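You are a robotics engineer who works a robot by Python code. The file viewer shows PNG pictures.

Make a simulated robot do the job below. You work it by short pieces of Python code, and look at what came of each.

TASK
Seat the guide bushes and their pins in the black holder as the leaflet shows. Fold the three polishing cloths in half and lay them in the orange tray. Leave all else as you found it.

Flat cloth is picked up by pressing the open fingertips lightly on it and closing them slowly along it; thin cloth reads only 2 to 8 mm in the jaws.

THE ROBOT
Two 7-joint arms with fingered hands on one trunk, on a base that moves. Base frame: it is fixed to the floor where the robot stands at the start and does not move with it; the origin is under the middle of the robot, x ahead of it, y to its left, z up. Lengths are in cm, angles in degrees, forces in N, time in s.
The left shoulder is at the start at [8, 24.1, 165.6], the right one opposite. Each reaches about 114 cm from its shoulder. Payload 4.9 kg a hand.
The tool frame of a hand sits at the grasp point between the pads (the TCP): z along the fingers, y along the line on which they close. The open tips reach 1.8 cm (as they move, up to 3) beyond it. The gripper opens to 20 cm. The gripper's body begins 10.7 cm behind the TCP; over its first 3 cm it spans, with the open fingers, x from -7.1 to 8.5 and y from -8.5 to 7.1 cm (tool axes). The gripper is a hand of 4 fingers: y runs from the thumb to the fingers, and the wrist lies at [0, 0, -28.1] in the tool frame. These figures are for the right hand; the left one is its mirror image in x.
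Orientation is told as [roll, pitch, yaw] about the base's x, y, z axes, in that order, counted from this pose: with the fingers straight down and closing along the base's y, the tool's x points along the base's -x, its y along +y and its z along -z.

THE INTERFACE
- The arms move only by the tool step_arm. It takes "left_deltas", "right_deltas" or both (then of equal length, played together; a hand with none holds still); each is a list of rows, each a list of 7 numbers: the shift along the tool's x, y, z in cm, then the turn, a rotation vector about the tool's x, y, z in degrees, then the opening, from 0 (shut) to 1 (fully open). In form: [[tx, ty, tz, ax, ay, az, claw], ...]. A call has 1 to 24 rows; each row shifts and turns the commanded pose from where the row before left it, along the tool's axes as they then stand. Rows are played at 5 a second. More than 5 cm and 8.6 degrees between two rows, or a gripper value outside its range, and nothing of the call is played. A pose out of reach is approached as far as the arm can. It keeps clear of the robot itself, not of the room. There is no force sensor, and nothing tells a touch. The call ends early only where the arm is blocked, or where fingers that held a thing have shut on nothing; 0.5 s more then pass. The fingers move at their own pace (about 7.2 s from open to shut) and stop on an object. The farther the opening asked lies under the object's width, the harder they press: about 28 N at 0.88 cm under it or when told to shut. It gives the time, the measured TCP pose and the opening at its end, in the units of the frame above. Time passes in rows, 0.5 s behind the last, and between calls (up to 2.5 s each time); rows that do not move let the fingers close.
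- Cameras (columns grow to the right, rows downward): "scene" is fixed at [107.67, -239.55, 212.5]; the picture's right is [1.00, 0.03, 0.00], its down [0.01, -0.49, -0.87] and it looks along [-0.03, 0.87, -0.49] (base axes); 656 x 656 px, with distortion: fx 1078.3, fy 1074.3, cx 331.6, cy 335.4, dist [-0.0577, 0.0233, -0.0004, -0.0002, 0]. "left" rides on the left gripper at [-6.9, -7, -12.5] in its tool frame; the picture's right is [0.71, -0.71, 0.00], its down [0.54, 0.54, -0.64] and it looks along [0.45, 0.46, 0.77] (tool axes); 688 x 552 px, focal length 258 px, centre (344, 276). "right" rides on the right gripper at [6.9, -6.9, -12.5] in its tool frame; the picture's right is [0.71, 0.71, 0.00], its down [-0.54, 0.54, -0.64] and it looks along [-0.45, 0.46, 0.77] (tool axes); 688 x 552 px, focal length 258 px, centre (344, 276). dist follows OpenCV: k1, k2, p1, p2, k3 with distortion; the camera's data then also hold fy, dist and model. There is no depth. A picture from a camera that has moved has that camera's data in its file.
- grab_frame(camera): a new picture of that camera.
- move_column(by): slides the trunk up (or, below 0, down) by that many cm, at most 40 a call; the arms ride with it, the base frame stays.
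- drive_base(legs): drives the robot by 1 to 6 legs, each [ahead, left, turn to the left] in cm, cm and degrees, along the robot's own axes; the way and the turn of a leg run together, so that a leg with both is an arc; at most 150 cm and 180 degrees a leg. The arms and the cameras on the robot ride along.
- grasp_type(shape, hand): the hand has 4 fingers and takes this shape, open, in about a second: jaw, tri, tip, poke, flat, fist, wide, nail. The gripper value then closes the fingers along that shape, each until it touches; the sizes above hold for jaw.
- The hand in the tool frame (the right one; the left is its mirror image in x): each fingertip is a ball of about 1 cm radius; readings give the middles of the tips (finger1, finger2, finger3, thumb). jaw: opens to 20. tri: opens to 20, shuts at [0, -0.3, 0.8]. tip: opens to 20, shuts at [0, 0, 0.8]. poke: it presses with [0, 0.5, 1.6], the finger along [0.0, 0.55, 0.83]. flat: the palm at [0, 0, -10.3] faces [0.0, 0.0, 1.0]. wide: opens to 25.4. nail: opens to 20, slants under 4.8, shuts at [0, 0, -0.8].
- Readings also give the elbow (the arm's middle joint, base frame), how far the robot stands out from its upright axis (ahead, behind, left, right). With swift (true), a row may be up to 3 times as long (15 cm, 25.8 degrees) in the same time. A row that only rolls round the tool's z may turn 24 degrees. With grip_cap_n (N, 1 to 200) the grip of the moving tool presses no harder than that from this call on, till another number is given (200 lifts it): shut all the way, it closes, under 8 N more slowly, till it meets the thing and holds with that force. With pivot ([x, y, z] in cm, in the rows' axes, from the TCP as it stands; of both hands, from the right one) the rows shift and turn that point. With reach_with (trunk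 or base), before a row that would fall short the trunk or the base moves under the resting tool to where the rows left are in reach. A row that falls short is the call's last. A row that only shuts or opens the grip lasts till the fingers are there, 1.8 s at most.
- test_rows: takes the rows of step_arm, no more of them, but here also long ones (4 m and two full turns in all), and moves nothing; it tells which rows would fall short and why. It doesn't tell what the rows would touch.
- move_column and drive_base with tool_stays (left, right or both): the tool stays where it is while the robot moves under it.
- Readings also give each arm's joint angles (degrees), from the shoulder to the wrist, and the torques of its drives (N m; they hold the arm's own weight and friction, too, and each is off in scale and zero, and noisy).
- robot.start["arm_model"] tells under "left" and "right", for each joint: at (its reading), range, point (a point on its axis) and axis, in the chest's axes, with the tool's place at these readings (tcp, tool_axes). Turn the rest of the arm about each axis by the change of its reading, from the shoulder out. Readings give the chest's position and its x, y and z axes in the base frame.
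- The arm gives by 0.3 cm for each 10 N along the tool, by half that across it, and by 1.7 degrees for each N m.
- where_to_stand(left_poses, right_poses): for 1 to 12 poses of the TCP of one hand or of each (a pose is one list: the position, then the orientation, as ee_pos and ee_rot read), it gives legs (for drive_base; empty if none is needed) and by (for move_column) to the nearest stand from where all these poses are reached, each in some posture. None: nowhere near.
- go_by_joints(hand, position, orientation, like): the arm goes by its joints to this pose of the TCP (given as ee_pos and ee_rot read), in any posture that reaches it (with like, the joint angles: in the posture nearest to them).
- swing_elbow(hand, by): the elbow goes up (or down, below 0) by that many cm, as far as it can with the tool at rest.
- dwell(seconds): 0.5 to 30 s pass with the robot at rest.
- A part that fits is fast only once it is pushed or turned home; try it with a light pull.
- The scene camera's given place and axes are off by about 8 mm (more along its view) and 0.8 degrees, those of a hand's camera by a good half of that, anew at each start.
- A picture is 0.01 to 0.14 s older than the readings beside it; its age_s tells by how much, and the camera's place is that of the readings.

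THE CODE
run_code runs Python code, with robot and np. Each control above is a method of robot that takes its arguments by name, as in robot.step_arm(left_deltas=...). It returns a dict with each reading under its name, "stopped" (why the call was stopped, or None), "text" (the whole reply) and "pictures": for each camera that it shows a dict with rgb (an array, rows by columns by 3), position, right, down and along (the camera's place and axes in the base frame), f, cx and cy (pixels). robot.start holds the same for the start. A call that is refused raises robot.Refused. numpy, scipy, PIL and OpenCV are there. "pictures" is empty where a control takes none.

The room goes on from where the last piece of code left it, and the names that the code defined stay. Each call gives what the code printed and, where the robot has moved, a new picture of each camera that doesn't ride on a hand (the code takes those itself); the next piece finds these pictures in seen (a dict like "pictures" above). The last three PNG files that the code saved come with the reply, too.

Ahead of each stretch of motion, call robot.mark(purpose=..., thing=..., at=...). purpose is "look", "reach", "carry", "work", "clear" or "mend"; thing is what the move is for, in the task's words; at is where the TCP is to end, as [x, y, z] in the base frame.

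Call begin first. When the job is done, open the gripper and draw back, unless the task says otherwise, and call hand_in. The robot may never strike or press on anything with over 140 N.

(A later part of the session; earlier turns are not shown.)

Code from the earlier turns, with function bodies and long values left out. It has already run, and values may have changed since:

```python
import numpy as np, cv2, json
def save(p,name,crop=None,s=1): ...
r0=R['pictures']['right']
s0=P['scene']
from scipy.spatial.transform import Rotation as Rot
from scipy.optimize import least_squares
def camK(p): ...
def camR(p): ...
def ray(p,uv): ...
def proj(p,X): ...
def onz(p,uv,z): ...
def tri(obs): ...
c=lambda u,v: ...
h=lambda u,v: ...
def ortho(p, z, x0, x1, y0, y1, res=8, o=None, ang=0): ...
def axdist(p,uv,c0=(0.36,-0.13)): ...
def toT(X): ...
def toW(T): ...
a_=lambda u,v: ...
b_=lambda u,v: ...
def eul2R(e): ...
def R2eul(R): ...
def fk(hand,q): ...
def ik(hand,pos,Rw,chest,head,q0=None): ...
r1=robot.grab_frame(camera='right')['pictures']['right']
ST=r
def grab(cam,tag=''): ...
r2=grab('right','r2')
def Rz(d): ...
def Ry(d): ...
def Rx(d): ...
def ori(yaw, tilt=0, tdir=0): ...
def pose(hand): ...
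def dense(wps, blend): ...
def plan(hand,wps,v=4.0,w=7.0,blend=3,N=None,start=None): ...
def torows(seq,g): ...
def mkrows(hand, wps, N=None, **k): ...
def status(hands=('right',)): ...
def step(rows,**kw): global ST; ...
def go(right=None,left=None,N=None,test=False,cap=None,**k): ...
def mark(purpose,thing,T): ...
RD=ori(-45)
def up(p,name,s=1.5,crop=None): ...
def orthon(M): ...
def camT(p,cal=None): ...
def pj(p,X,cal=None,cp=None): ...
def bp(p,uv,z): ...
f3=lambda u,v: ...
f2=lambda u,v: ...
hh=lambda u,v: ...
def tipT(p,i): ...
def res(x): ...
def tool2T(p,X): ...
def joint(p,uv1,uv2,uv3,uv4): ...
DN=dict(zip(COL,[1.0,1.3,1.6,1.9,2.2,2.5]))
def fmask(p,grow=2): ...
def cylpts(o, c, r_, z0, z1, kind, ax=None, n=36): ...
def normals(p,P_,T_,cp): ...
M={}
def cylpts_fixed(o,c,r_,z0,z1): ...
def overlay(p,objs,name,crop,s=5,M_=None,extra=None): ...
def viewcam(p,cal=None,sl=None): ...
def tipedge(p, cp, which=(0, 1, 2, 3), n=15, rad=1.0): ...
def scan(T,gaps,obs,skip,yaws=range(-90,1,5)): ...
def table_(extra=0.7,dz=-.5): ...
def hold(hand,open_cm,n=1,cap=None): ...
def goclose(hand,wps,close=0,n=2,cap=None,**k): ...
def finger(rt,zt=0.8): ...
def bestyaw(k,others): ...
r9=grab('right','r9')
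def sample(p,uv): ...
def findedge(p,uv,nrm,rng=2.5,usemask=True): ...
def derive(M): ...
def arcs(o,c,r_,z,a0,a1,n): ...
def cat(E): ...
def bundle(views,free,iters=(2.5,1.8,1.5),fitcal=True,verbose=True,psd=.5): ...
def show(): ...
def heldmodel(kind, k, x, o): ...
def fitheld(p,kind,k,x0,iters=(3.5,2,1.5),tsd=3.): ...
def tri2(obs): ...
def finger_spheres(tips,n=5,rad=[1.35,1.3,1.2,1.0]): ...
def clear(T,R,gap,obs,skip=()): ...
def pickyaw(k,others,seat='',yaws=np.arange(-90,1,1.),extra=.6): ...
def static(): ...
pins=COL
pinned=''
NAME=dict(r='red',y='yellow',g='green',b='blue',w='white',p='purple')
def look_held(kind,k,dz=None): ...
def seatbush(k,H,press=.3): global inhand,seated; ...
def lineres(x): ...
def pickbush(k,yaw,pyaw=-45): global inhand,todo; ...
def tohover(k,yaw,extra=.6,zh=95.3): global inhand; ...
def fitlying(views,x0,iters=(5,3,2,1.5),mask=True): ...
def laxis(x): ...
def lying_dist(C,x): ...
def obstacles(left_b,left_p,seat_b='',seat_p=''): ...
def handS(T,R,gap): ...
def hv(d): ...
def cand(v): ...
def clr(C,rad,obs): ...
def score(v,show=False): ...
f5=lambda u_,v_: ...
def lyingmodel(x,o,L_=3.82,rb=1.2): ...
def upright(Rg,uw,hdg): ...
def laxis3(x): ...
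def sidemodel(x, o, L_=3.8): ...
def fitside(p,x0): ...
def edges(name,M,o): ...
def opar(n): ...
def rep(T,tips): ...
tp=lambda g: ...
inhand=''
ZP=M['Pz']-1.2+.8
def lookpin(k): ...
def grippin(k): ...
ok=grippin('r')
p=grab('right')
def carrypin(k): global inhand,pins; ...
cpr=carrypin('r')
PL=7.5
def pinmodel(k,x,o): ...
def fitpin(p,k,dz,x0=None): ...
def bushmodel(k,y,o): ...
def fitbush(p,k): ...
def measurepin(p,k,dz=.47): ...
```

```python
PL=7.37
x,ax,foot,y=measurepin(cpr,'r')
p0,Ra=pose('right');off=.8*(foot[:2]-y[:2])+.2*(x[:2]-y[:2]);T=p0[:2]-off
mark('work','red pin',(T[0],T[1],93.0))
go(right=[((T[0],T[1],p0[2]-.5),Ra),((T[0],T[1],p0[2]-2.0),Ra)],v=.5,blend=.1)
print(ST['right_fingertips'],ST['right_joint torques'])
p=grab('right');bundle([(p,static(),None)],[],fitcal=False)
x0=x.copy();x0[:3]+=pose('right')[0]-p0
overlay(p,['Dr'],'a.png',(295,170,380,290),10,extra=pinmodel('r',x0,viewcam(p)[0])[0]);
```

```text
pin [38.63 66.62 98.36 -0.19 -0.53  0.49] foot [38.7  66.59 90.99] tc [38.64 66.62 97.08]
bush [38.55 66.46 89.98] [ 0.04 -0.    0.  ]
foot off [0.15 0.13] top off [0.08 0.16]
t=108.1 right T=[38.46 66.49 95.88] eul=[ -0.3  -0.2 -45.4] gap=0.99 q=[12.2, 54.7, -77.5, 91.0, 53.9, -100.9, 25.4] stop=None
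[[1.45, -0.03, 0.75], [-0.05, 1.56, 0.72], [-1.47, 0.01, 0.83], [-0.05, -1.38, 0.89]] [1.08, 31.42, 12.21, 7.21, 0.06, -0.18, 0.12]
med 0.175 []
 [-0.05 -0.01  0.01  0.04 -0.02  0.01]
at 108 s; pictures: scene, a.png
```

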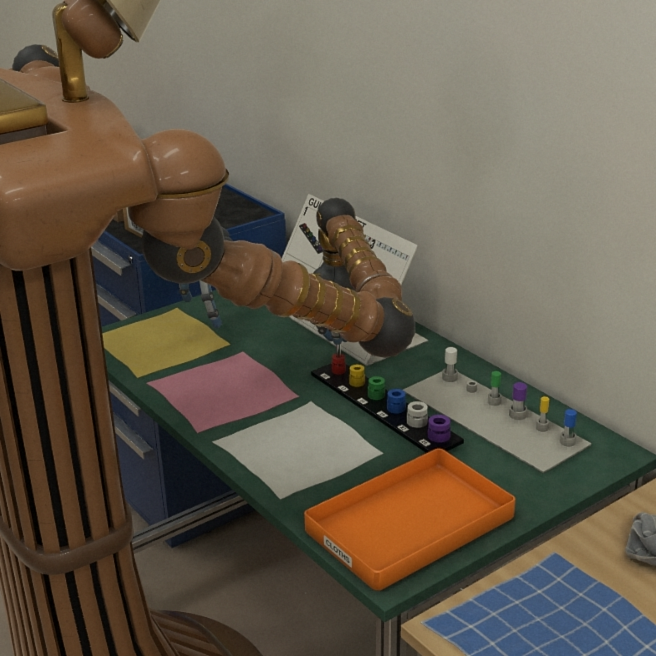

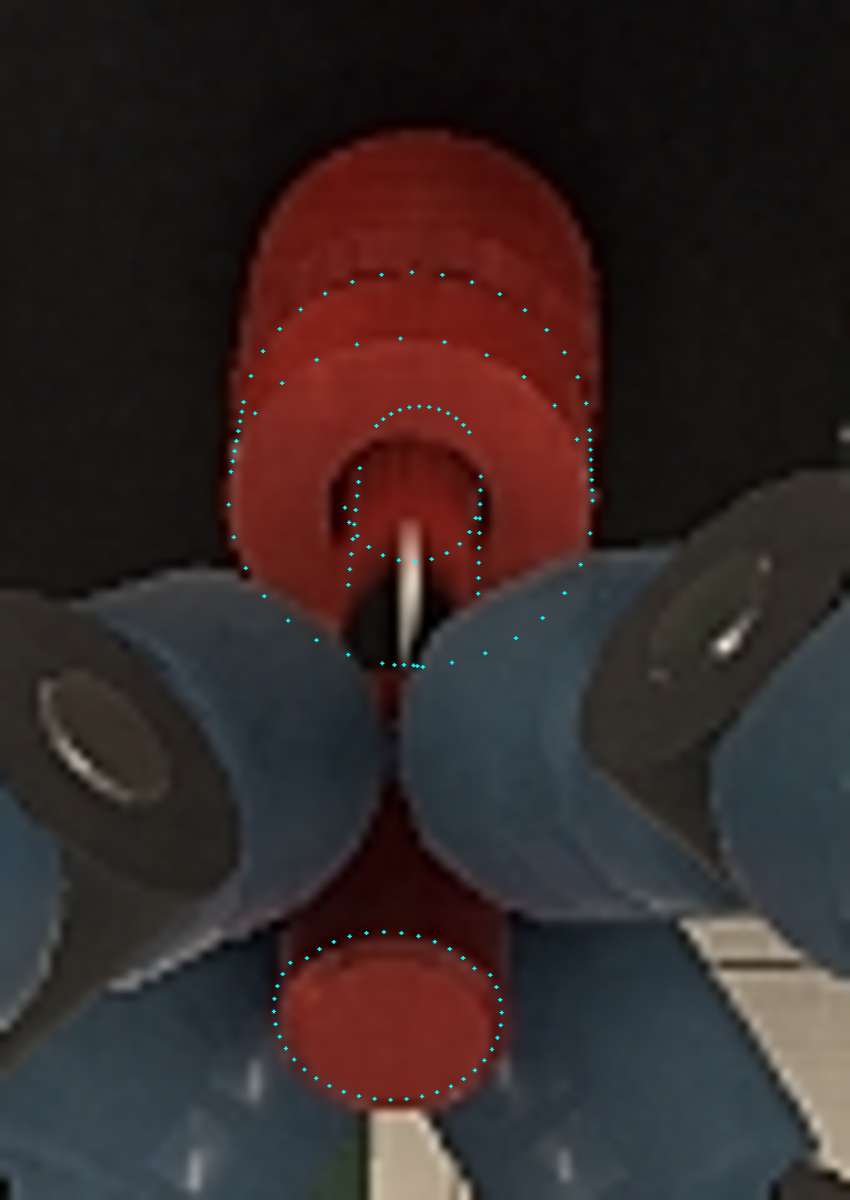

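```python
def pintop(p,k,z0):
    cp=viewcam(p);c0=np.array([M['S'+k+'a'],M['S'+k+'b'],z0]);y=c0.copy();R_=DN[k]/2+M['xPR']
    mdl=lambda y:cat([arcs(cp[0],y[:2],R_,y[2]-.04,60,300,30),arcs(cp[0],y[:2],R_-.04,y[2],-50,50,12)])
    for rng in (4,2.5,1.5):
        P_,T_=mdl(y);uv,nr=normals(p,P_,T_,cp);e,ok=findedge(p,uv,nr,rng,False)
        def f(y):
            d=((pj(p,mdl(y)[0],cp=cp)-e)*nr).sum(1)[ok]/.3
            return np.r_[.6*np.sign(d)*np.sqrt(2*np.log1p(d*d/2)),(y-c0)/[.05,.05,1]]
        y=least_squares(f,y).x
    return y,mdl(y)[0]
p0,Ra=pose('right')
go(right=[(p0-[0,0,3.05],Ra)],v=.9)
print(ST['right_fingertips'],ST['right_joint torques'])
p=grab('right');bundle([(p,static(),None)],[],fitcal=False)
y,ex=pintop(p,'r',93.5);print(y)
overlay(p,['sr'],'a.png',(295,170,380,290),10,extra=ex);
```

```text
t=109.4 right T=[38.44 66.48 92.95] eul=[ -0.2  -0.2 -45.4] gap=1.0 q=[12.2, 52.9, -78.6, 89.0, 52.0, -98.6, 24.1] stop=None
[[1.45, -0.03, 0.75], [-0.05, 1.56, 0.72], [-1.47, 0.01, 0.83], [-0.05, -1.38, 0.89]] [2.75, 28.9, 10.6, 6.86, 0.13, -0.17, 0.09]
med 0.19 [('', 'Dw', 9, 0.78)]
 [-0.02 -0.01 -0.02  0.05 -0.01  0.03]
[38.51 66.57 93.53]
at 109 s; pictures: scene, a.png
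```

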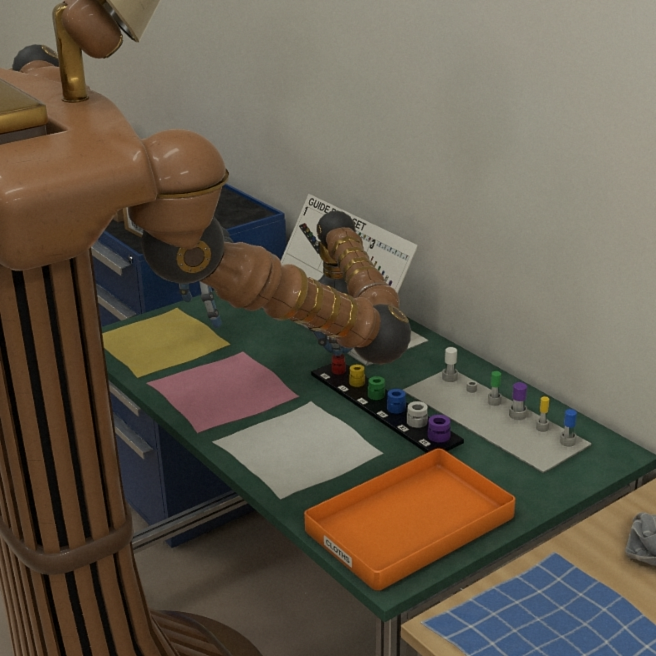

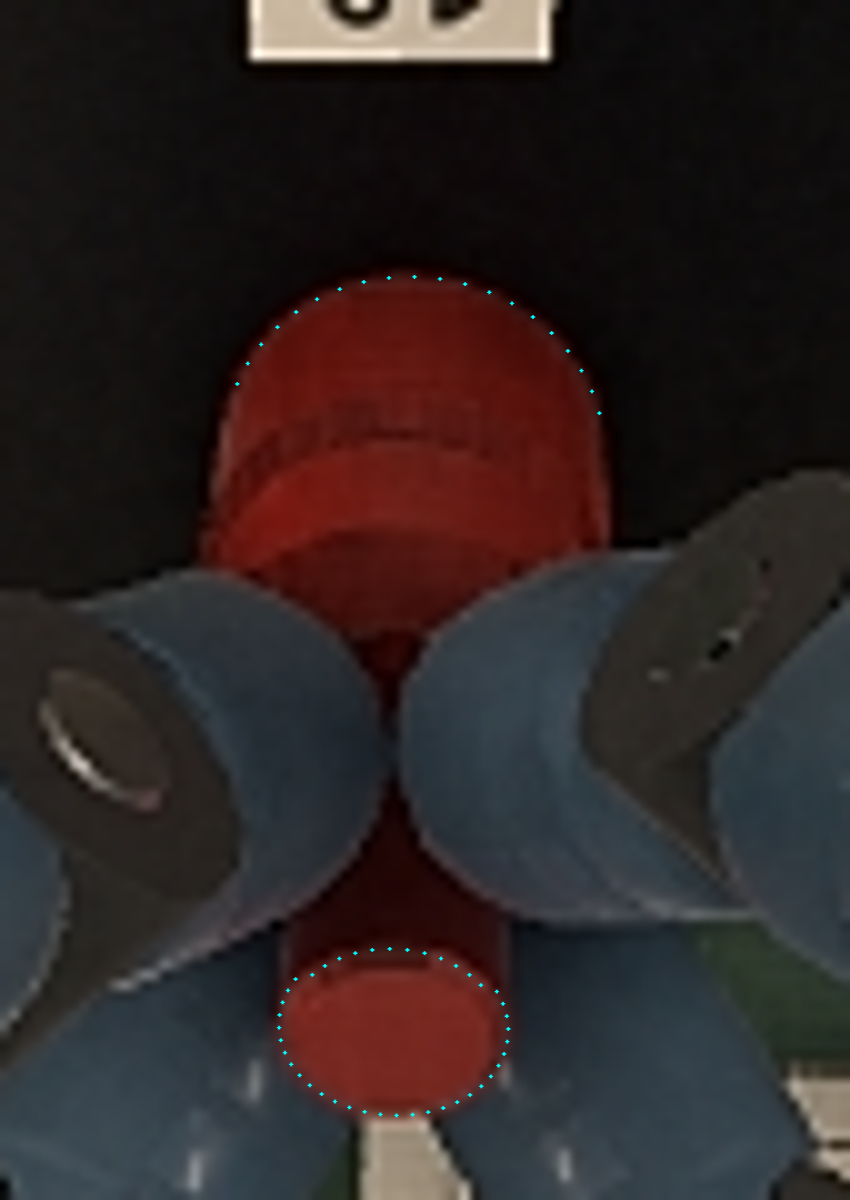

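```python
def releasepin(k):
    global pinned,inhand
    p0,Ra=pose('right');mark('clear',NAME[k]+' pin',p0+[0,0,4])
    step({'right':[[0,0,0,0,0,0,(2*M['PR'+k]+.9)/20]]});pinned+=k;inhand='';M['Qz'+k]=93.52
def topin(k):
    p0,Ra=pose('right');T=np.array([M['P'+k+'a'],M['P'+k+'b'],95.8]);g=2*M['PR'+k]+1.0
    mark('reach',NAME[k]+' pin',(T[0],T[1],ZP))
    via=[((42.5,p0[1]-12,97.5),RD,g)] if p0[1]>56 else []
    go(right=[((p0[0],p0[1],97.6),Ra)]+via+[(T+[-.3,.3,1.7],RD,g),(T,RD,g)],v=4.2,blend=[1.5]+[5]*len(via)+[1.5])
    return lookpin(k)
releasepin('r');topin('y')
if grippin('y'):
    cpy=carrypin('y');HP=measurepin(cpy,'y')
else: save(grab('right'),'a.png',(220,170,480,380),5)
```

```text
t=110.5 right T=[38.43 66.47 92.83] eul=[ -0.3  -0.2 -45.4] gap=2.25 q=[12.3, 52.9, -78.7, 88.9, 51.9, -98.5, 24.1] stop=None
t=114.4 right T=[58.27 21.86 95.62] eul=[  0.1   0.2 -44.9] gap=2.67 q=[38.2, 63.8, -74.5, 63.4, 60.1, -90.7, -25.1] stop=None
med 0.13 []
hpy [-0.01 -0.02 -0.02  0.02  0.   -0.02]
58.078728506940855 21.831411802761547
t=116.6 right T=[58.04 21.85 92.44] eul=[  0.1   0.2 -44.9] gap=1.33 q=[37.9, 62.6, -76.3, 61.4, 59.9, -87.7, -25.8] stop=None
[[1.75, -0.02, 0.8], [0.04, 1.62, 0.78], [-1.6, 0.04, 0.78], [-0.05, -1.56, 0.82]]
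t=120.1 right T=[38.54 59.72 97.75] eul=[ -0.1  -0.2 -45. ] gap=1.23 q=[21.8, 56.9, -81.7, 98.1, 57.4, -101.3, 24.2] stop=None
[[1.75, -0.02, 0.8], [-0.04, 1.66, 0.92], [-1.54, -0.03, 0.89], [-0.05, -1.56, 0.82]]
med 0.19 [('cpy', 'Dg', 54, 0.48)]
cpy [ 0.02 -0.04  0.03  0.08  0.05 -0.02]
pin [38.55 59.79 98.3   0.5   0.92  0.61] foot [38.43 59.86 90.93] tc [38.55 59.83 96.94]
bush [38.56 59.71 89.98] [0.02 0.05 0.  ]
foot off [-0.13  0.15] top off [-0.01  0.08]
at 120 s; pictures: scene, a.png
```

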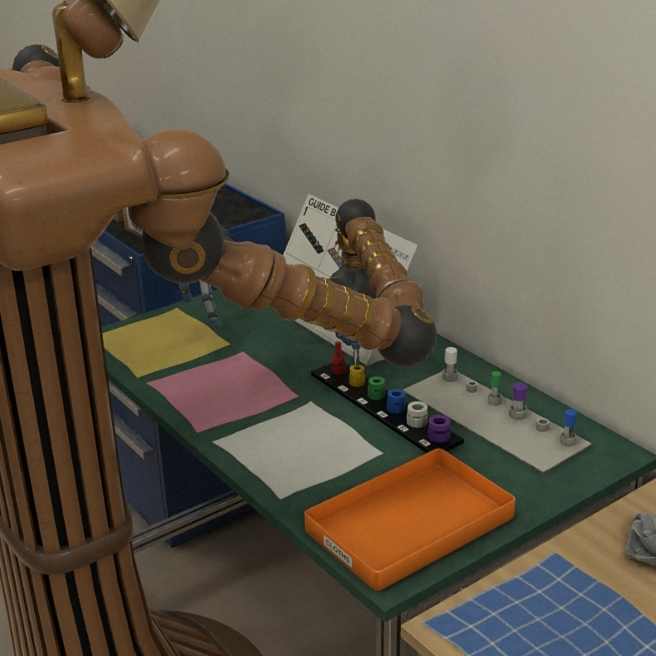

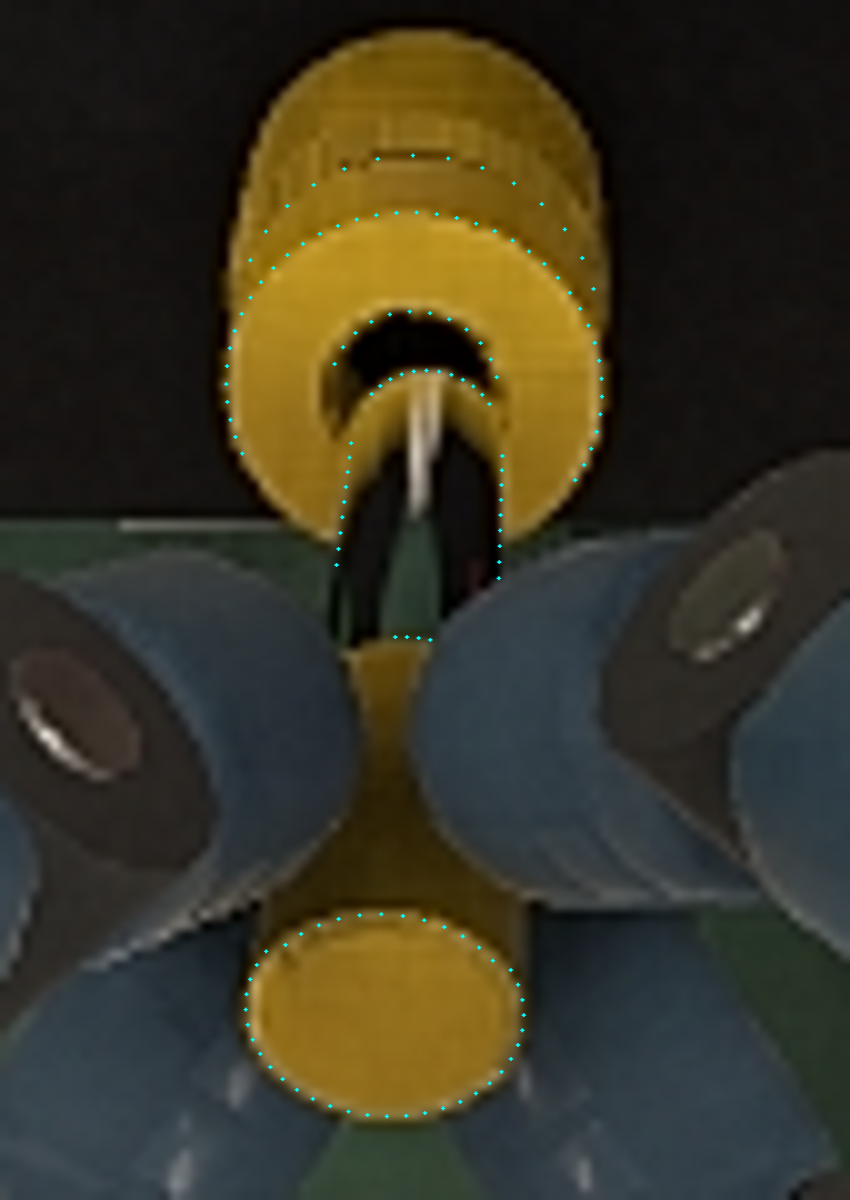

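```python
def seatpin(k,HP,press=.25):
    x,ax,foot,y=HP;p0,Ra=pose('right')
    T1=p0[:2]-(.85*(foot[:2]-y[:2])+.15*(x[:2]-y[:2]));T2=p0[:2]-(.3*(foot[:2]-y[:2])+.7*(x[:2]-y[:2]));zt=p0[2]-(x[2]-93.52)-press
    mark('work',NAME[k]+' pin',(T2[0],T2[1],zt))
    pth=[np.r_[T1,p0[2]-.4],np.r_[T1,p0[2]-.8],np.r_[T1,p0[2]-1.2],np.r_[T1,p0[2]-1.7]]
    for t in (.25,.55,.85,1): pth.append(pth[3]*(1-t)+np.r_[T2,zt]*t)
    step({'right':torows([(p0,Ra)]+[(q,Ra) for q in pth],[0]*8)})
    p=grab('right');bundle([(p,static(),None)],[],fitcal=False,verbose=False)
    y,ex=pintop(p,k,93.5);print('top',y,ST['right_joint torques'])
    overlay(p,['s'+k],'b.png',(295,170,380,290),6,extra=ex);return y[2]<93.72
def nextpin(k):
    topin(k)
    if grippin(k): return measurepin(carrypin(k),k)
    save(grab('right'),'a.png',(220,170,480,380),5)
if seatpin('y',HP): releasepin('y');HP=nextpin('g')
```

```text
t=122.1 right T=[38.6  59.63 93.  ] eul=[  0.   -0.2 -45. ] gap=1.31 q=[22.4, 54.6, -84.7, 95.0, 54.5, -97.1, 22.3] stop=None
top [38.51 59.72 93.7 ] [2.59, 26.65, 10.54, 5.33, -0.08, 0.04, 0.01]
t=123.2 right T=[38.63 59.62 92.75] eul=[  0.   -0.2 -45. ] gap=2.59 q=[22.4, 54.5, -84.9, 94.9, 54.4, -97.0, 22.2] stop=None
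t=125.7 right T=[57.4  35.35 95.83] eul=[ -0.1   0.2 -45. ] gap=2.96 q=[30.8, 64.2, -77.8, 68.5, 61.7, -90.9, -11.7] stop=None
med 0.14 []
hpg [-0.02  0.01 -0.02  0.02  0.02  0.  ]
57.470129465443456 35.42626831767591
t=127.6 right T=[57.43 35.49 92.46] eul=[ -0.1   0.  -45. ] gap=1.55 q=[30.0, 62.8, -79.3, 65.8, 60.9, -87.7, -12.6] stop=None
[[1.77, 0.03, 0.86], [-0.01, 1.69, 0.81], [-1.85, 0.02, 0.88], [0.01, -1.82, 0.88]]
t=130.1 right T=[38.54 52.85 97.73] eul=[ -0.1  -0.3 -45.1] gap=1.56 q=[31.3, 59.3, -86.9, 102.9, 59.9, -99.2, 22.0] stop=None
[[1.77, 0.03, 0.86], [-0.02, 1.8, 0.74], [-1.85, 0.02, 0.88], [0.01, -1.82, 0.88]]
med 0.25 [('cpg', 'Qr', 46, 0.5), ('cpg', 'Qy', 22, 0.5)]
cpg [ 0.05 -0.05  0.06  0.08  0.06 -0.04]
pin [38.49 52.84 98.28  1.   -0.94  0.77] foot [38.61 52.97 90.91] tc [38.58 52.91 96.96]
bush [38.61 52.82 89.98] [ 0.05 -0.04  0.  ]
foot off [0.01 0.15] top off [-0.11  0.02]
at 130 s; pictures: scene, b.png, a.png
```

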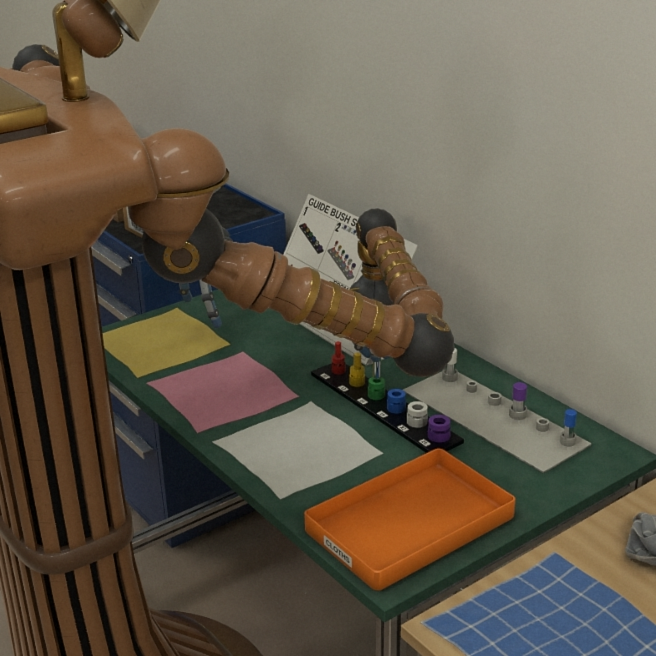

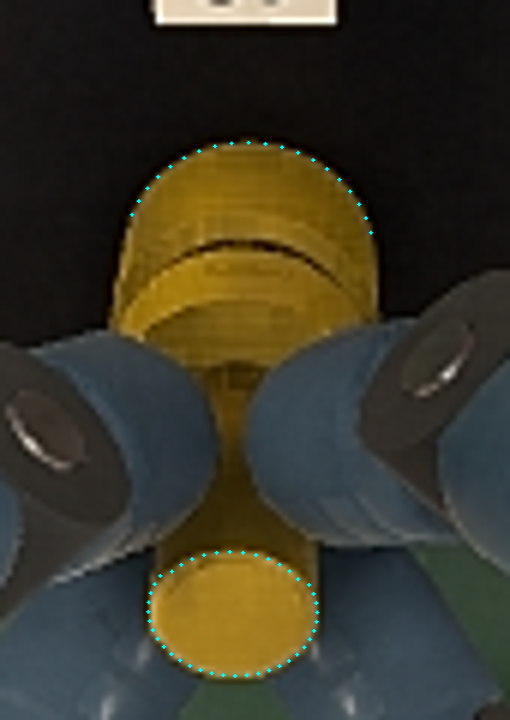

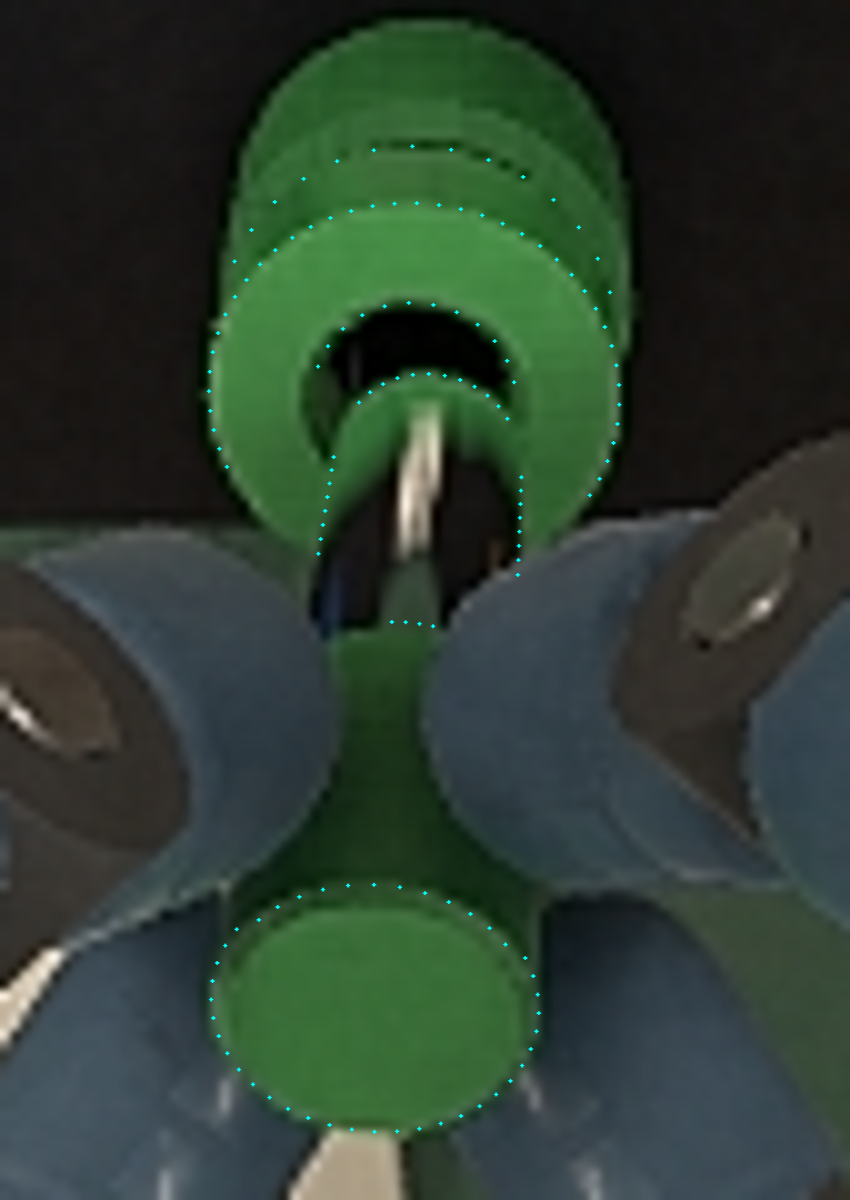

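```python
if seatpin('g',HP): releasepin('g');HP=nextpin('b')
```

```text
t=132.0 right T=[38.61 52.86 92.98] eul=[ -0.1  -0.2 -45. ] gap=1.64 q=[31.7, 56.3, -89.4, 99.5, 56.4, -95.6, 19.6] stop=None
top [38.53 52.88 93.67] [2.02, 26.15, 10.44, 4.75, -0.11, -0.06, 0.04]
t=133.3 right T=[38.64 52.85 92.78] eul=[  0.   -0.2 -45. ] gap=2.9 q=[31.7, 56.2, -89.6, 99.5, 56.3, -95.5, 19.6] stop=None
t=136.4 right T=[58.42 14.86 95.74] eul=[  0.1   0.  -45. ] gap=3.29 q=[42.0, 68.6, -81.1, 59.0, 67.2, -85.9, -30.2] stop=None
med 0.14500000000000002 []
hpb [ 0.01  0.   -0.01 -0.03 -0.   -0.05]
58.4050247715816 15.01217046905899
t=138.5 right T=[58.36 15.07 92.48] eul=[  0.    0.  -45.1] gap=1.79 q=[40.8, 66.6, -81.3, 56.2, 65.7, -83.7, -31.3] stop=None
[[2.02, -0.07, 0.8], [0.05, 1.95, 0.84], [-1.91, -0.16, 0.78], [-0.07, -1.97, 0.84]]
t=141.8 right T=[38.48 46.02 97.88] eul=[ -0.2  -0.1 -45.1] gap=1.79 q=[39.9, 59.5, -88.6, 106.1, 60.5, -99.3, 17.1] stop=None
[[2.02, -0.07, 0.8], [0.05, 1.95, 0.84], [-1.91, -0.16, 0.78], [0.07, -1.82, 0.82]]
med 0.24 [('cpb', 'Qy', 26, 0.51), ('cpb', 'Qg', 7, 0.53)]
cpb [ 0.02 -0.06  0.07  0.06  0.02 -0.05]
pin [38.4  46.11 98.46 -0.49 -0.66  0.91] foot [38.49 46.05 91.09] tc [38.41 46.1  97.12]
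bush [38.53 46.03 89.98] [-0.05 -0.03 -0.  ]
foot off [-0.05  0.01] top off [-0.13  0.08]
at 142 s; pictures: scene, b.png, a.png
```

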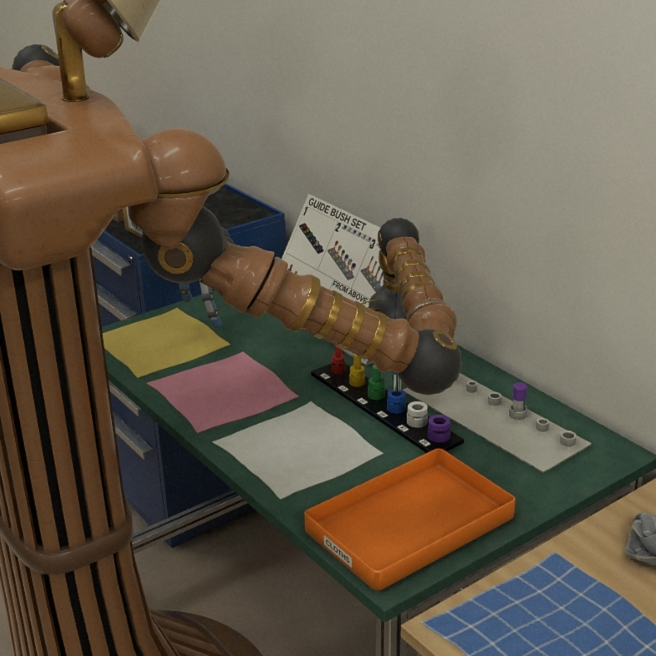

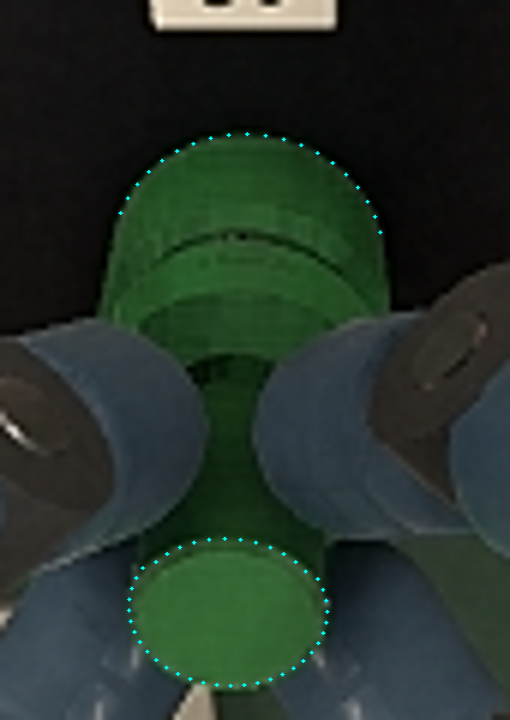

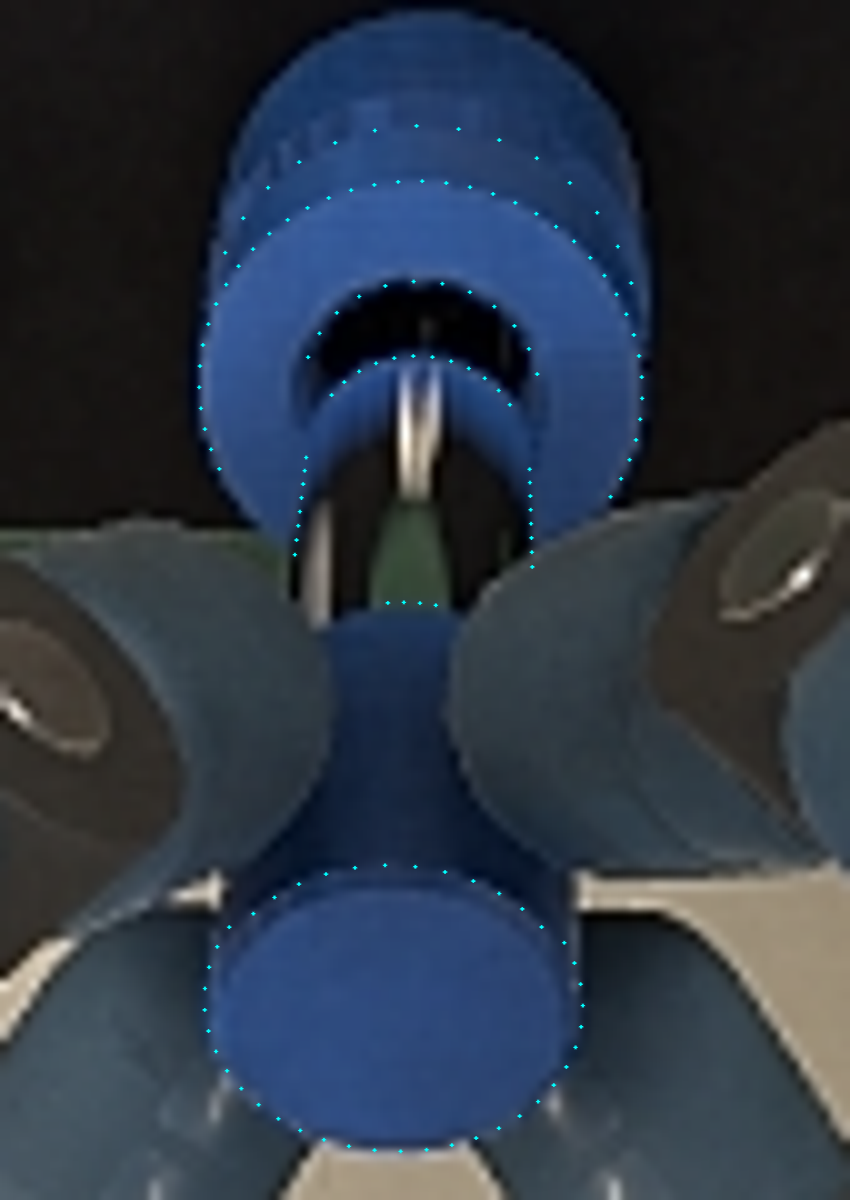

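```python
if seatpin('b',HP): releasepin('b');HP=nextpin('w')
```

```text
t=143.6 right T=[38.57 46.04 93.  ] eul=[ -0.1   0.  -45.1] gap=1.92 q=[40.4, 56.5, -91.5, 102.7, 56.7, -95.7, 14.7] stop=None
top [38.53 46.1  93.62] [2.34, 24.58, 10.04, 4.69, 0.09, 0.03, 0.0]
t=144.8 right T=[38.63 46.06 92.72] eul=[ -0.1   0.  -45.1] gap=3.15 q=[40.4, 56.3, -91.7, 102.5, 56.5, -95.5, 14.7] stop=None
t=146.7 right T=[56.72 49.03 95.85] eul=[ -0.2   0.1 -45. ] gap=3.55 q=[19.2, 66.3, -80.1, 66.1, 64.4, -88.9, -1.2] stop=None
med 0.12 []
hpw [-0.02  0.04 -0.    0.04  0.01  0.02]
56.805133040706586 49.01817838439172
t=148.9 right T=[56.92 49.07 92.36] eul=[ -0.1   0.  -45.1] gap=2.05 q=[18.1, 64.2, -80.4, 62.8, 62.7, -86.1, -2.8] stop=None
[[2.24, 0.06, 0.77], [-0.02, 2.07, 0.89], [-1.96, 0.02, 0.77], [0.03, -1.96, 0.81]]
t=151.3 right T=[38.57 39.12 97.81] eul=[  0.2  -0.1 -44.7] gap=2.08 q=[48.4, 59.7, -89.9, 108.0, 60.7, -98.8, 10.6] stop=None
[[2.24, 0.06, 0.77], [-0.02, 2.07, 0.89], [-1.96, 0.02, 0.77], [-0.04, -1.93, 0.95]]
med 0.27 [('cpw', 'Pp', 10, 0.54), ('cpw', 'Qr', 21, 0.72), ('cpw', 'Qy', 27, 0.46), ('cpw', 'Qg', 41, 0.52), ('cpw', 'Qb', 13, 0.86)]
cpw [-0.06 -0.03 -0.01  0.05 -0.03 -0.06]
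pin [38.5  39.25 98.39  0.41 -0.51  1.06] foot [38.57 39.3  91.02] tc [38.51 39.26 96.99]
bush [38.6  39.26 89.98] [-0.  0.  0.]
foot off [-0.03  0.04] top off [-0.1  -0.01]
at 151 s; pictures: scene, b.png, a.png
```

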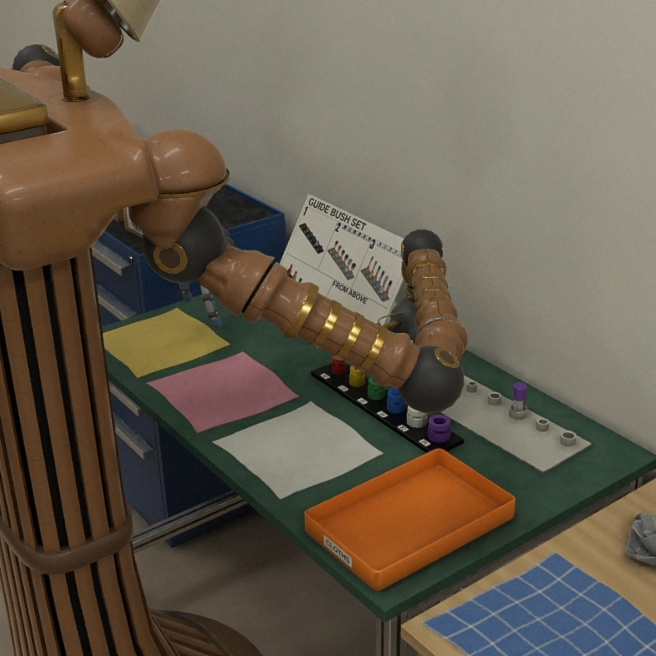

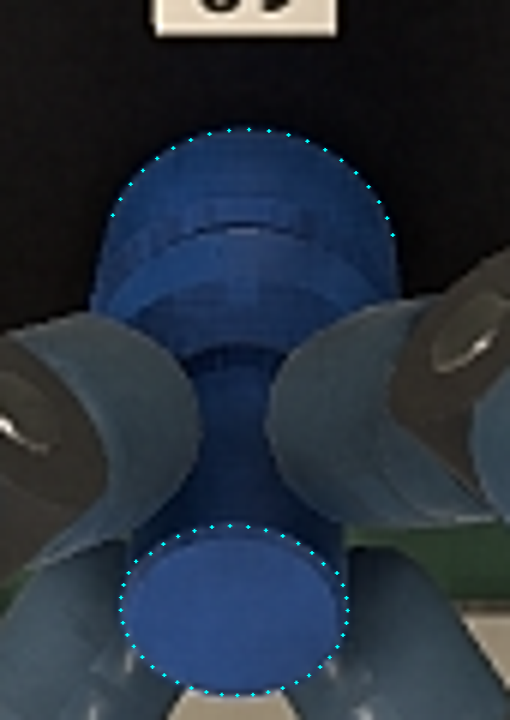

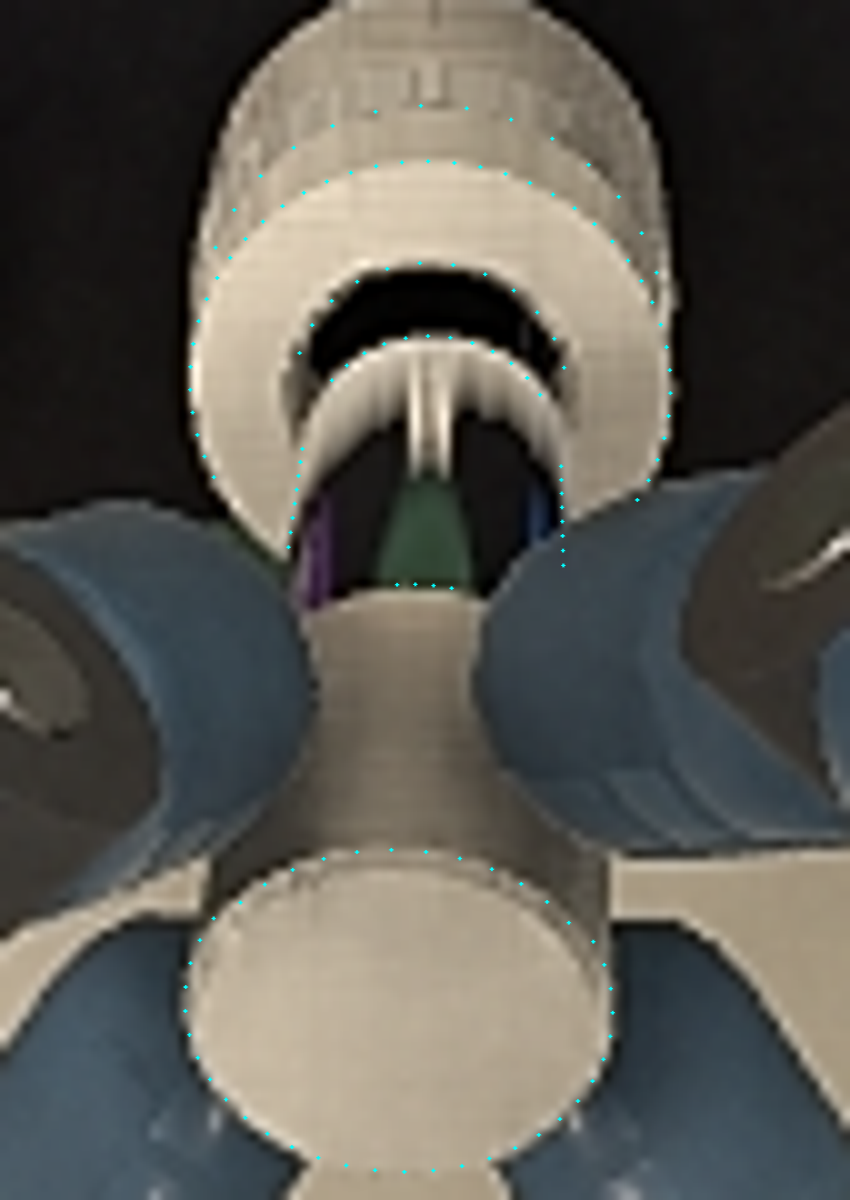

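```python
if seatpin('w',HP): releasepin('w');HP=nextpin('p')
```

```text
t=153.1 right T=[38.71 39.13 92.93] eul=[  0.2  -0.  -44.7] gap=2.03 q=[48.8, 56.8, -92.9, 104.5, 56.9, -95.2, 8.3] stop=None
top [38.59 39.27 93.62] [2.29, 24.88, 10.53, 4.74, -0.24, -0.02, 0.1]
t=154.5 right T=[38.68 39.06 92.76] eul=[  0.2  -0.1 -44.7] gap=3.54 q=[48.9, 56.7, -93.1, 104.5, 56.7, -95.1, 8.3] stop=None
t=156.6 right T=[57.72 28.67 95.86] eul=[  0.2   0.1 -44.7] gap=3.96 q=[36.0, 66.9, -81.7, 67.5, 65.6, -88.0, -16.5] stop=None
med 0.14 []
hpp [ 0.    0.   -0.    0.01  0.   -0.01]
57.77416573582211 28.613913868839862
t=158.8 right T=[57.86 28.63 92.35] eul=[  0.1   0.1 -45.2] gap=2.5 q=[34.9, 64.7, -82.0, 64.3, 63.9, -85.5, -17.6] stop=None
[[2.33, 0.01, 0.9], [0.06, 2.22, 0.78], [-2.19, -0.04, 0.88], [0.02, -2.25, 0.81]]
t=161.1 right T=[38.64 32.49 97.84] eul=[  0.1  -0.1 -45.3] gap=2.5 q=[55.4, 60.4, -90.5, 108.3, 61.3, -98.3, 4.8] stop=None
[[2.33, 0.01, 0.9], [0.06, 2.22, 0.78], [-2.06, 0.15, 0.78], [0.02, -2.25, 0.81]]
med 0.24 [('cpp', 'Qy', 21, 0.81)]
cpp [-0.11  0.1  -0.07  0.01 -0.06 -0.04]
pin [38.53 32.57 98.41 -0.9  -1.34  1.22] foot [38.71 32.45 91.04] tc [38.53 32.58 97.01]
bush [38.63 32.5  89.98] [0.01 0.04 0.  ]
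foot off [ 0.07 -0.05] top off [-0.1   0.07]
at 161 s; pictures: scene, b.png, a.png
```

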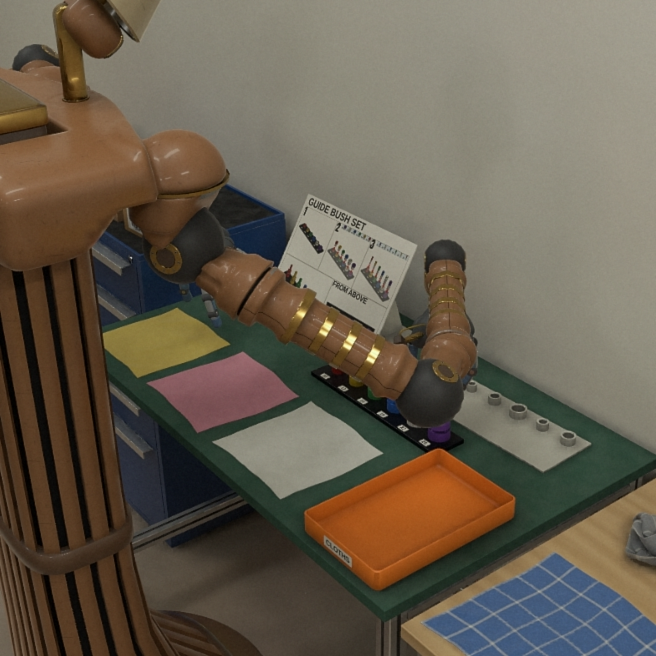

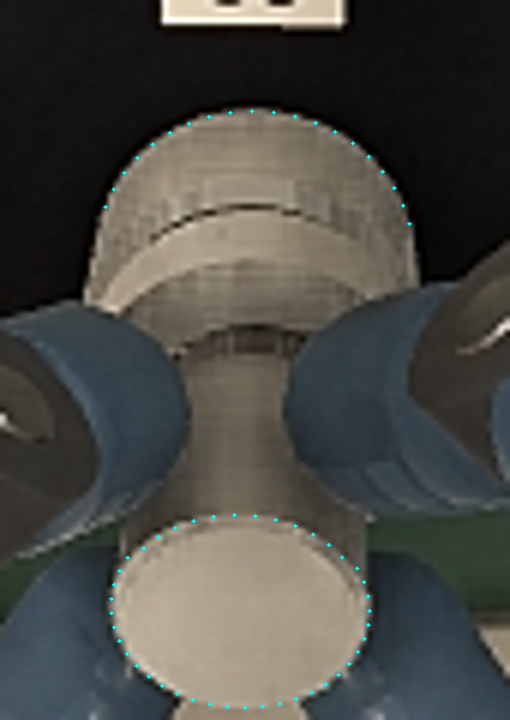

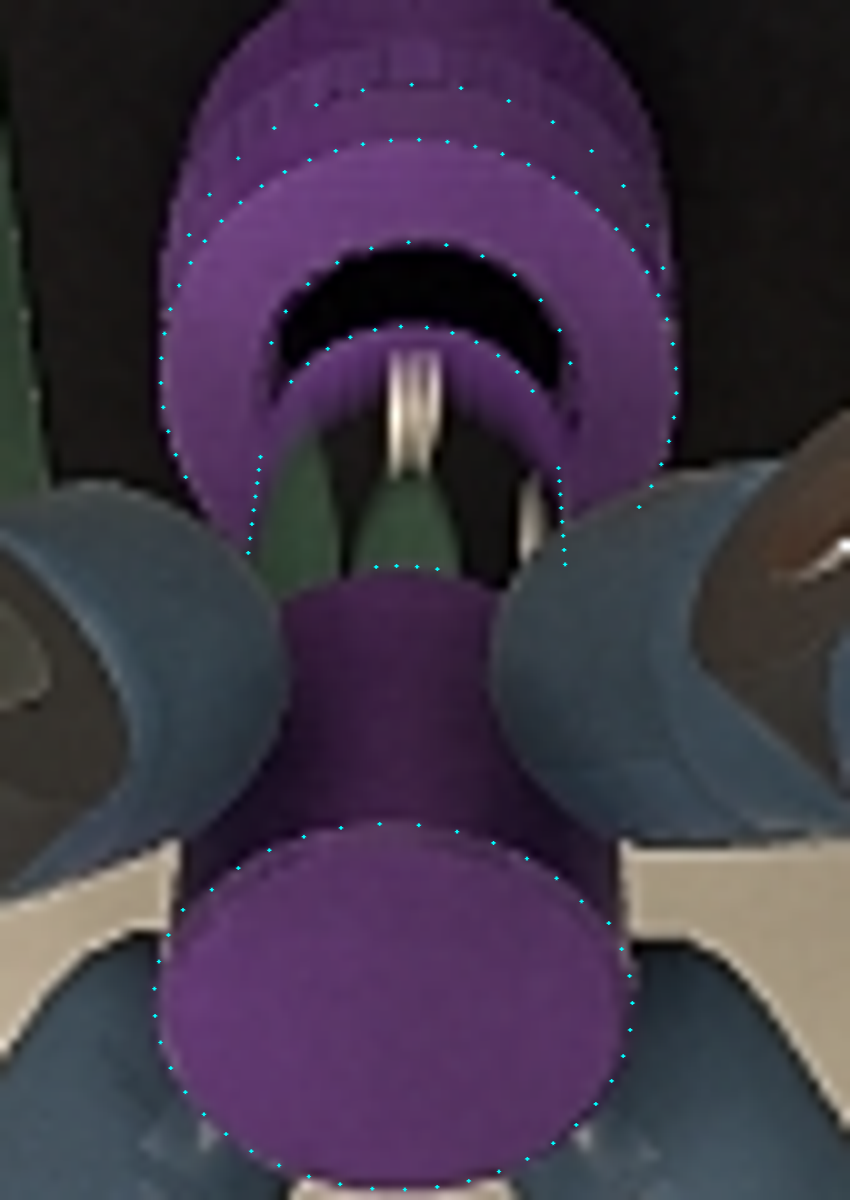

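```python
if seatpin('p',HP): releasepin('p')
ZT=85.15
def orthoT(p,z,a0,a1,b0,b1,res=10):
    As=np.arange(a1,a0,-1/res);Bs=np.arange(b1,b0,-1/res);Bg,Ag=np.meshgrid(Bs,As);X=np.stack([Ag,Bg,np.full_like(Ag,z)],-1)
    if p.get('cam','scene')=='scene':
        uv=proj(p,toW(X.reshape(-1,3)+SOFF)).reshape(Ag.shape+(2,))
    else:
        cp=viewcam(p);uv=pj(p,X,cp=cp);uv[((X-cp[0])@cp[1][:,2])<=0]=-100
    uv=(uv-.5).astype(np.float32);im=cv2.remap(p['rgb'],uv[...,0],uv[...,1],cv2.INTER_CUBIC);return im
def grid(im,a0,a1,b0,b1,res=10,st=5):
    im=im.copy();ov=im.copy()
    for a in range(int(np.ceil(a0/st))*st,int(a1)+1,st): y=int((a1-a)*res);cv2.line(ov,(0,y),(im.shape[1],y),(0,255,255),1)
    for b in range(int(np.ceil(b0/st))*st,int(b1)+1,st): x=int((b1-b)*res);cv2.line(ov,(x,0),(x,im.shape[0]),(0,255,255),1)
    im=cv2.addWeighted(im,.7,ov,.3,0)
    for a in range(int(np.ceil(a0/st))*st,int(a1)+1,st): cv2.putText(im,str(a),(2,int((a1-a)*res)-2),0,.45,(255,255,255),1)
    for b in range(int(np.ceil(b0/st))*st,int(b1)+1,st): cv2.putText(im,str(b),(int((b1-b)*res)+2,12),0,.45,(255,255,255),1)
    return im
# calibrate the scene camera on the parts located by the hand camera
SP=[(a_(212,246),(49.23,46.56,89.33)),(a_(335,279),(51.53,41.11,89.33)),(a_(418,323),(51.76,36.18,89.33)),(a_(514,371),(52.42,31.02,89.33)),(a_(580,448),(50.37,24.96,89.33)),(a_(714,515),(50.95,18.02,89.33)),
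(a_(305,100),(56.81,49.01,92.87)),(a_(415,158),(57.12,42.21,92.87)),(a_(531,219),(57.44,35.42,92.87)),(a_(650,279),(57.77,28.62,92.87)),(a_(774,343),(58.08,21.82,92.87)),(a_(904,410),(58.41,15.01,92.87)),
(b_(232,137),(38.52,66.46,88.15)),(b_(342,208),(38.54,59.66,88.15)),(b_(458,283),(38.56,52.86,88.15)),(b_(578,361),(38.58,46.06,88.15)),(b_(703,440),(38.6,39.26,88.15)),(b_(835,526),(38.62,32.46,88.15)),(a_(767,708),(47.09,11.03,85.4))]
for uv,ob in [(c(306,325),[(r0,h(289,345)),(r2,h(990,391))]),(c(443,437),[(r2,h(942,227))]),(c(646,345),[(r1,h(573,458)),(r2,h(674,394)),(r9,hh(555,21))]),(c(277,303),[(r0,h(335,345)),(r2,h(1003,411))]),(c(175,208),[(r0,h(569,378))]),(c(366,144),[(r0,h(526,511))]),(c(157,194),[(r0,h(598,378))]),(c(341,128),[(r0,h(558,513))])]:
    Xs=np.array([bp(p,q_,85.4) for p,q_ in ob]);print(Xs.round(1).tolist());SP.append((uv,Xs.mean(0)))
sb={k:v for k,v in s0.items() if k!='rgb'}
def scam(x):
    q=dict(sb);Rr=orthon(camR(sb)).T@Rot.from_rotvec(np.radians(x[:3])).as_matrix();q['right'],q['down'],q['along']=Rr.T;q['position']=np.array(sb['position'])+x[3:];return q
s=least_squares(lambda x:np.r_[(proj(scam(x),toW(np.array([X for _,X in SP])))-np.array([uv for uv,_ in SP])).ravel()/.5,x[:3]/.8,x[3:]/1.2],np.zeros(6),loss='soft_l1')
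print(s.x,np.abs(s.fun[:-6]).mean()*.5);SC=scam(s.x);SOFF=np.zeros(3)
def scn(p=None):
    q=dict(SC);q['rgb']=(p or robot.grab_frame(camera='scene')['pictures']['scene'])['rgb'];q['cam']='scene';return q
EXT=(-6,46,-4,122)
save(grid(orthoT(scn(s0),85.35,*EXT,res=11),*EXT,res=11),'a.png')
print('tray rim',[tri2(o) for o in [[(r1,h(583,1)),(r2,h(1,1))][:1]*2]] if 0 else '')
for n,o in {'f+':[(r1,h(483,468)),(r2,h(580,398))],'f-':[(r1,h(314,364)),(r2,h(405,246))]}.items(): print(n,tri2(o))
```

```text
t=163.0 right T=[38.66 32.42 92.94] eul=[  0.   -0.1 -45.3] gap=2.52 q=[56.0, 57.5, -93.7, 105.0, 57.4, -94.8, 2.6] stop=None
top [38.57 32.53 93.52] [1.32, 26.22, 11.5, 5.78, 0.2, -0.12, 0.12]
t=164.2 right T=[38.61 32.47 92.76] eul=[  0.   -0.1 -45.3] gap=3.69 q=[56.0, 57.4, -93.8, 105.0, 57.3, -94.7, 2.6] stop=None
[[1.2, 61.2, 85.4], [1.5, 60.7, 85.4]]
[[1.5, 36.1, 85.4]]
[[26.3, 35.5, 85.4], [26.4, 35.6, 85.4], [26.7, 35.9, 85.4]]
[[0.6, 65.9, 85.4], [1.0, 65.5, 85.4]]
[[1.8, 90.5, 85.4]]
[[26.4, 89.1, 85.4]]
[[1.4, 93.6, 85.4]]
[[26.4, 94.0, 85.4]]
[ 0.25 -0.38  0.94  0.18 -0.08 -0.28] 0.3191017378079766
tray rim 
f+ (array([32.57, 25.72, 89.23]), [np.float64(0.4), np.float64(0.5)])
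f- (array([32.17,  4.67, 89.58]), [np.float64(0.4), np.float64(0.5)])
at 164 s; pictures: scene, b.png, a.png
```

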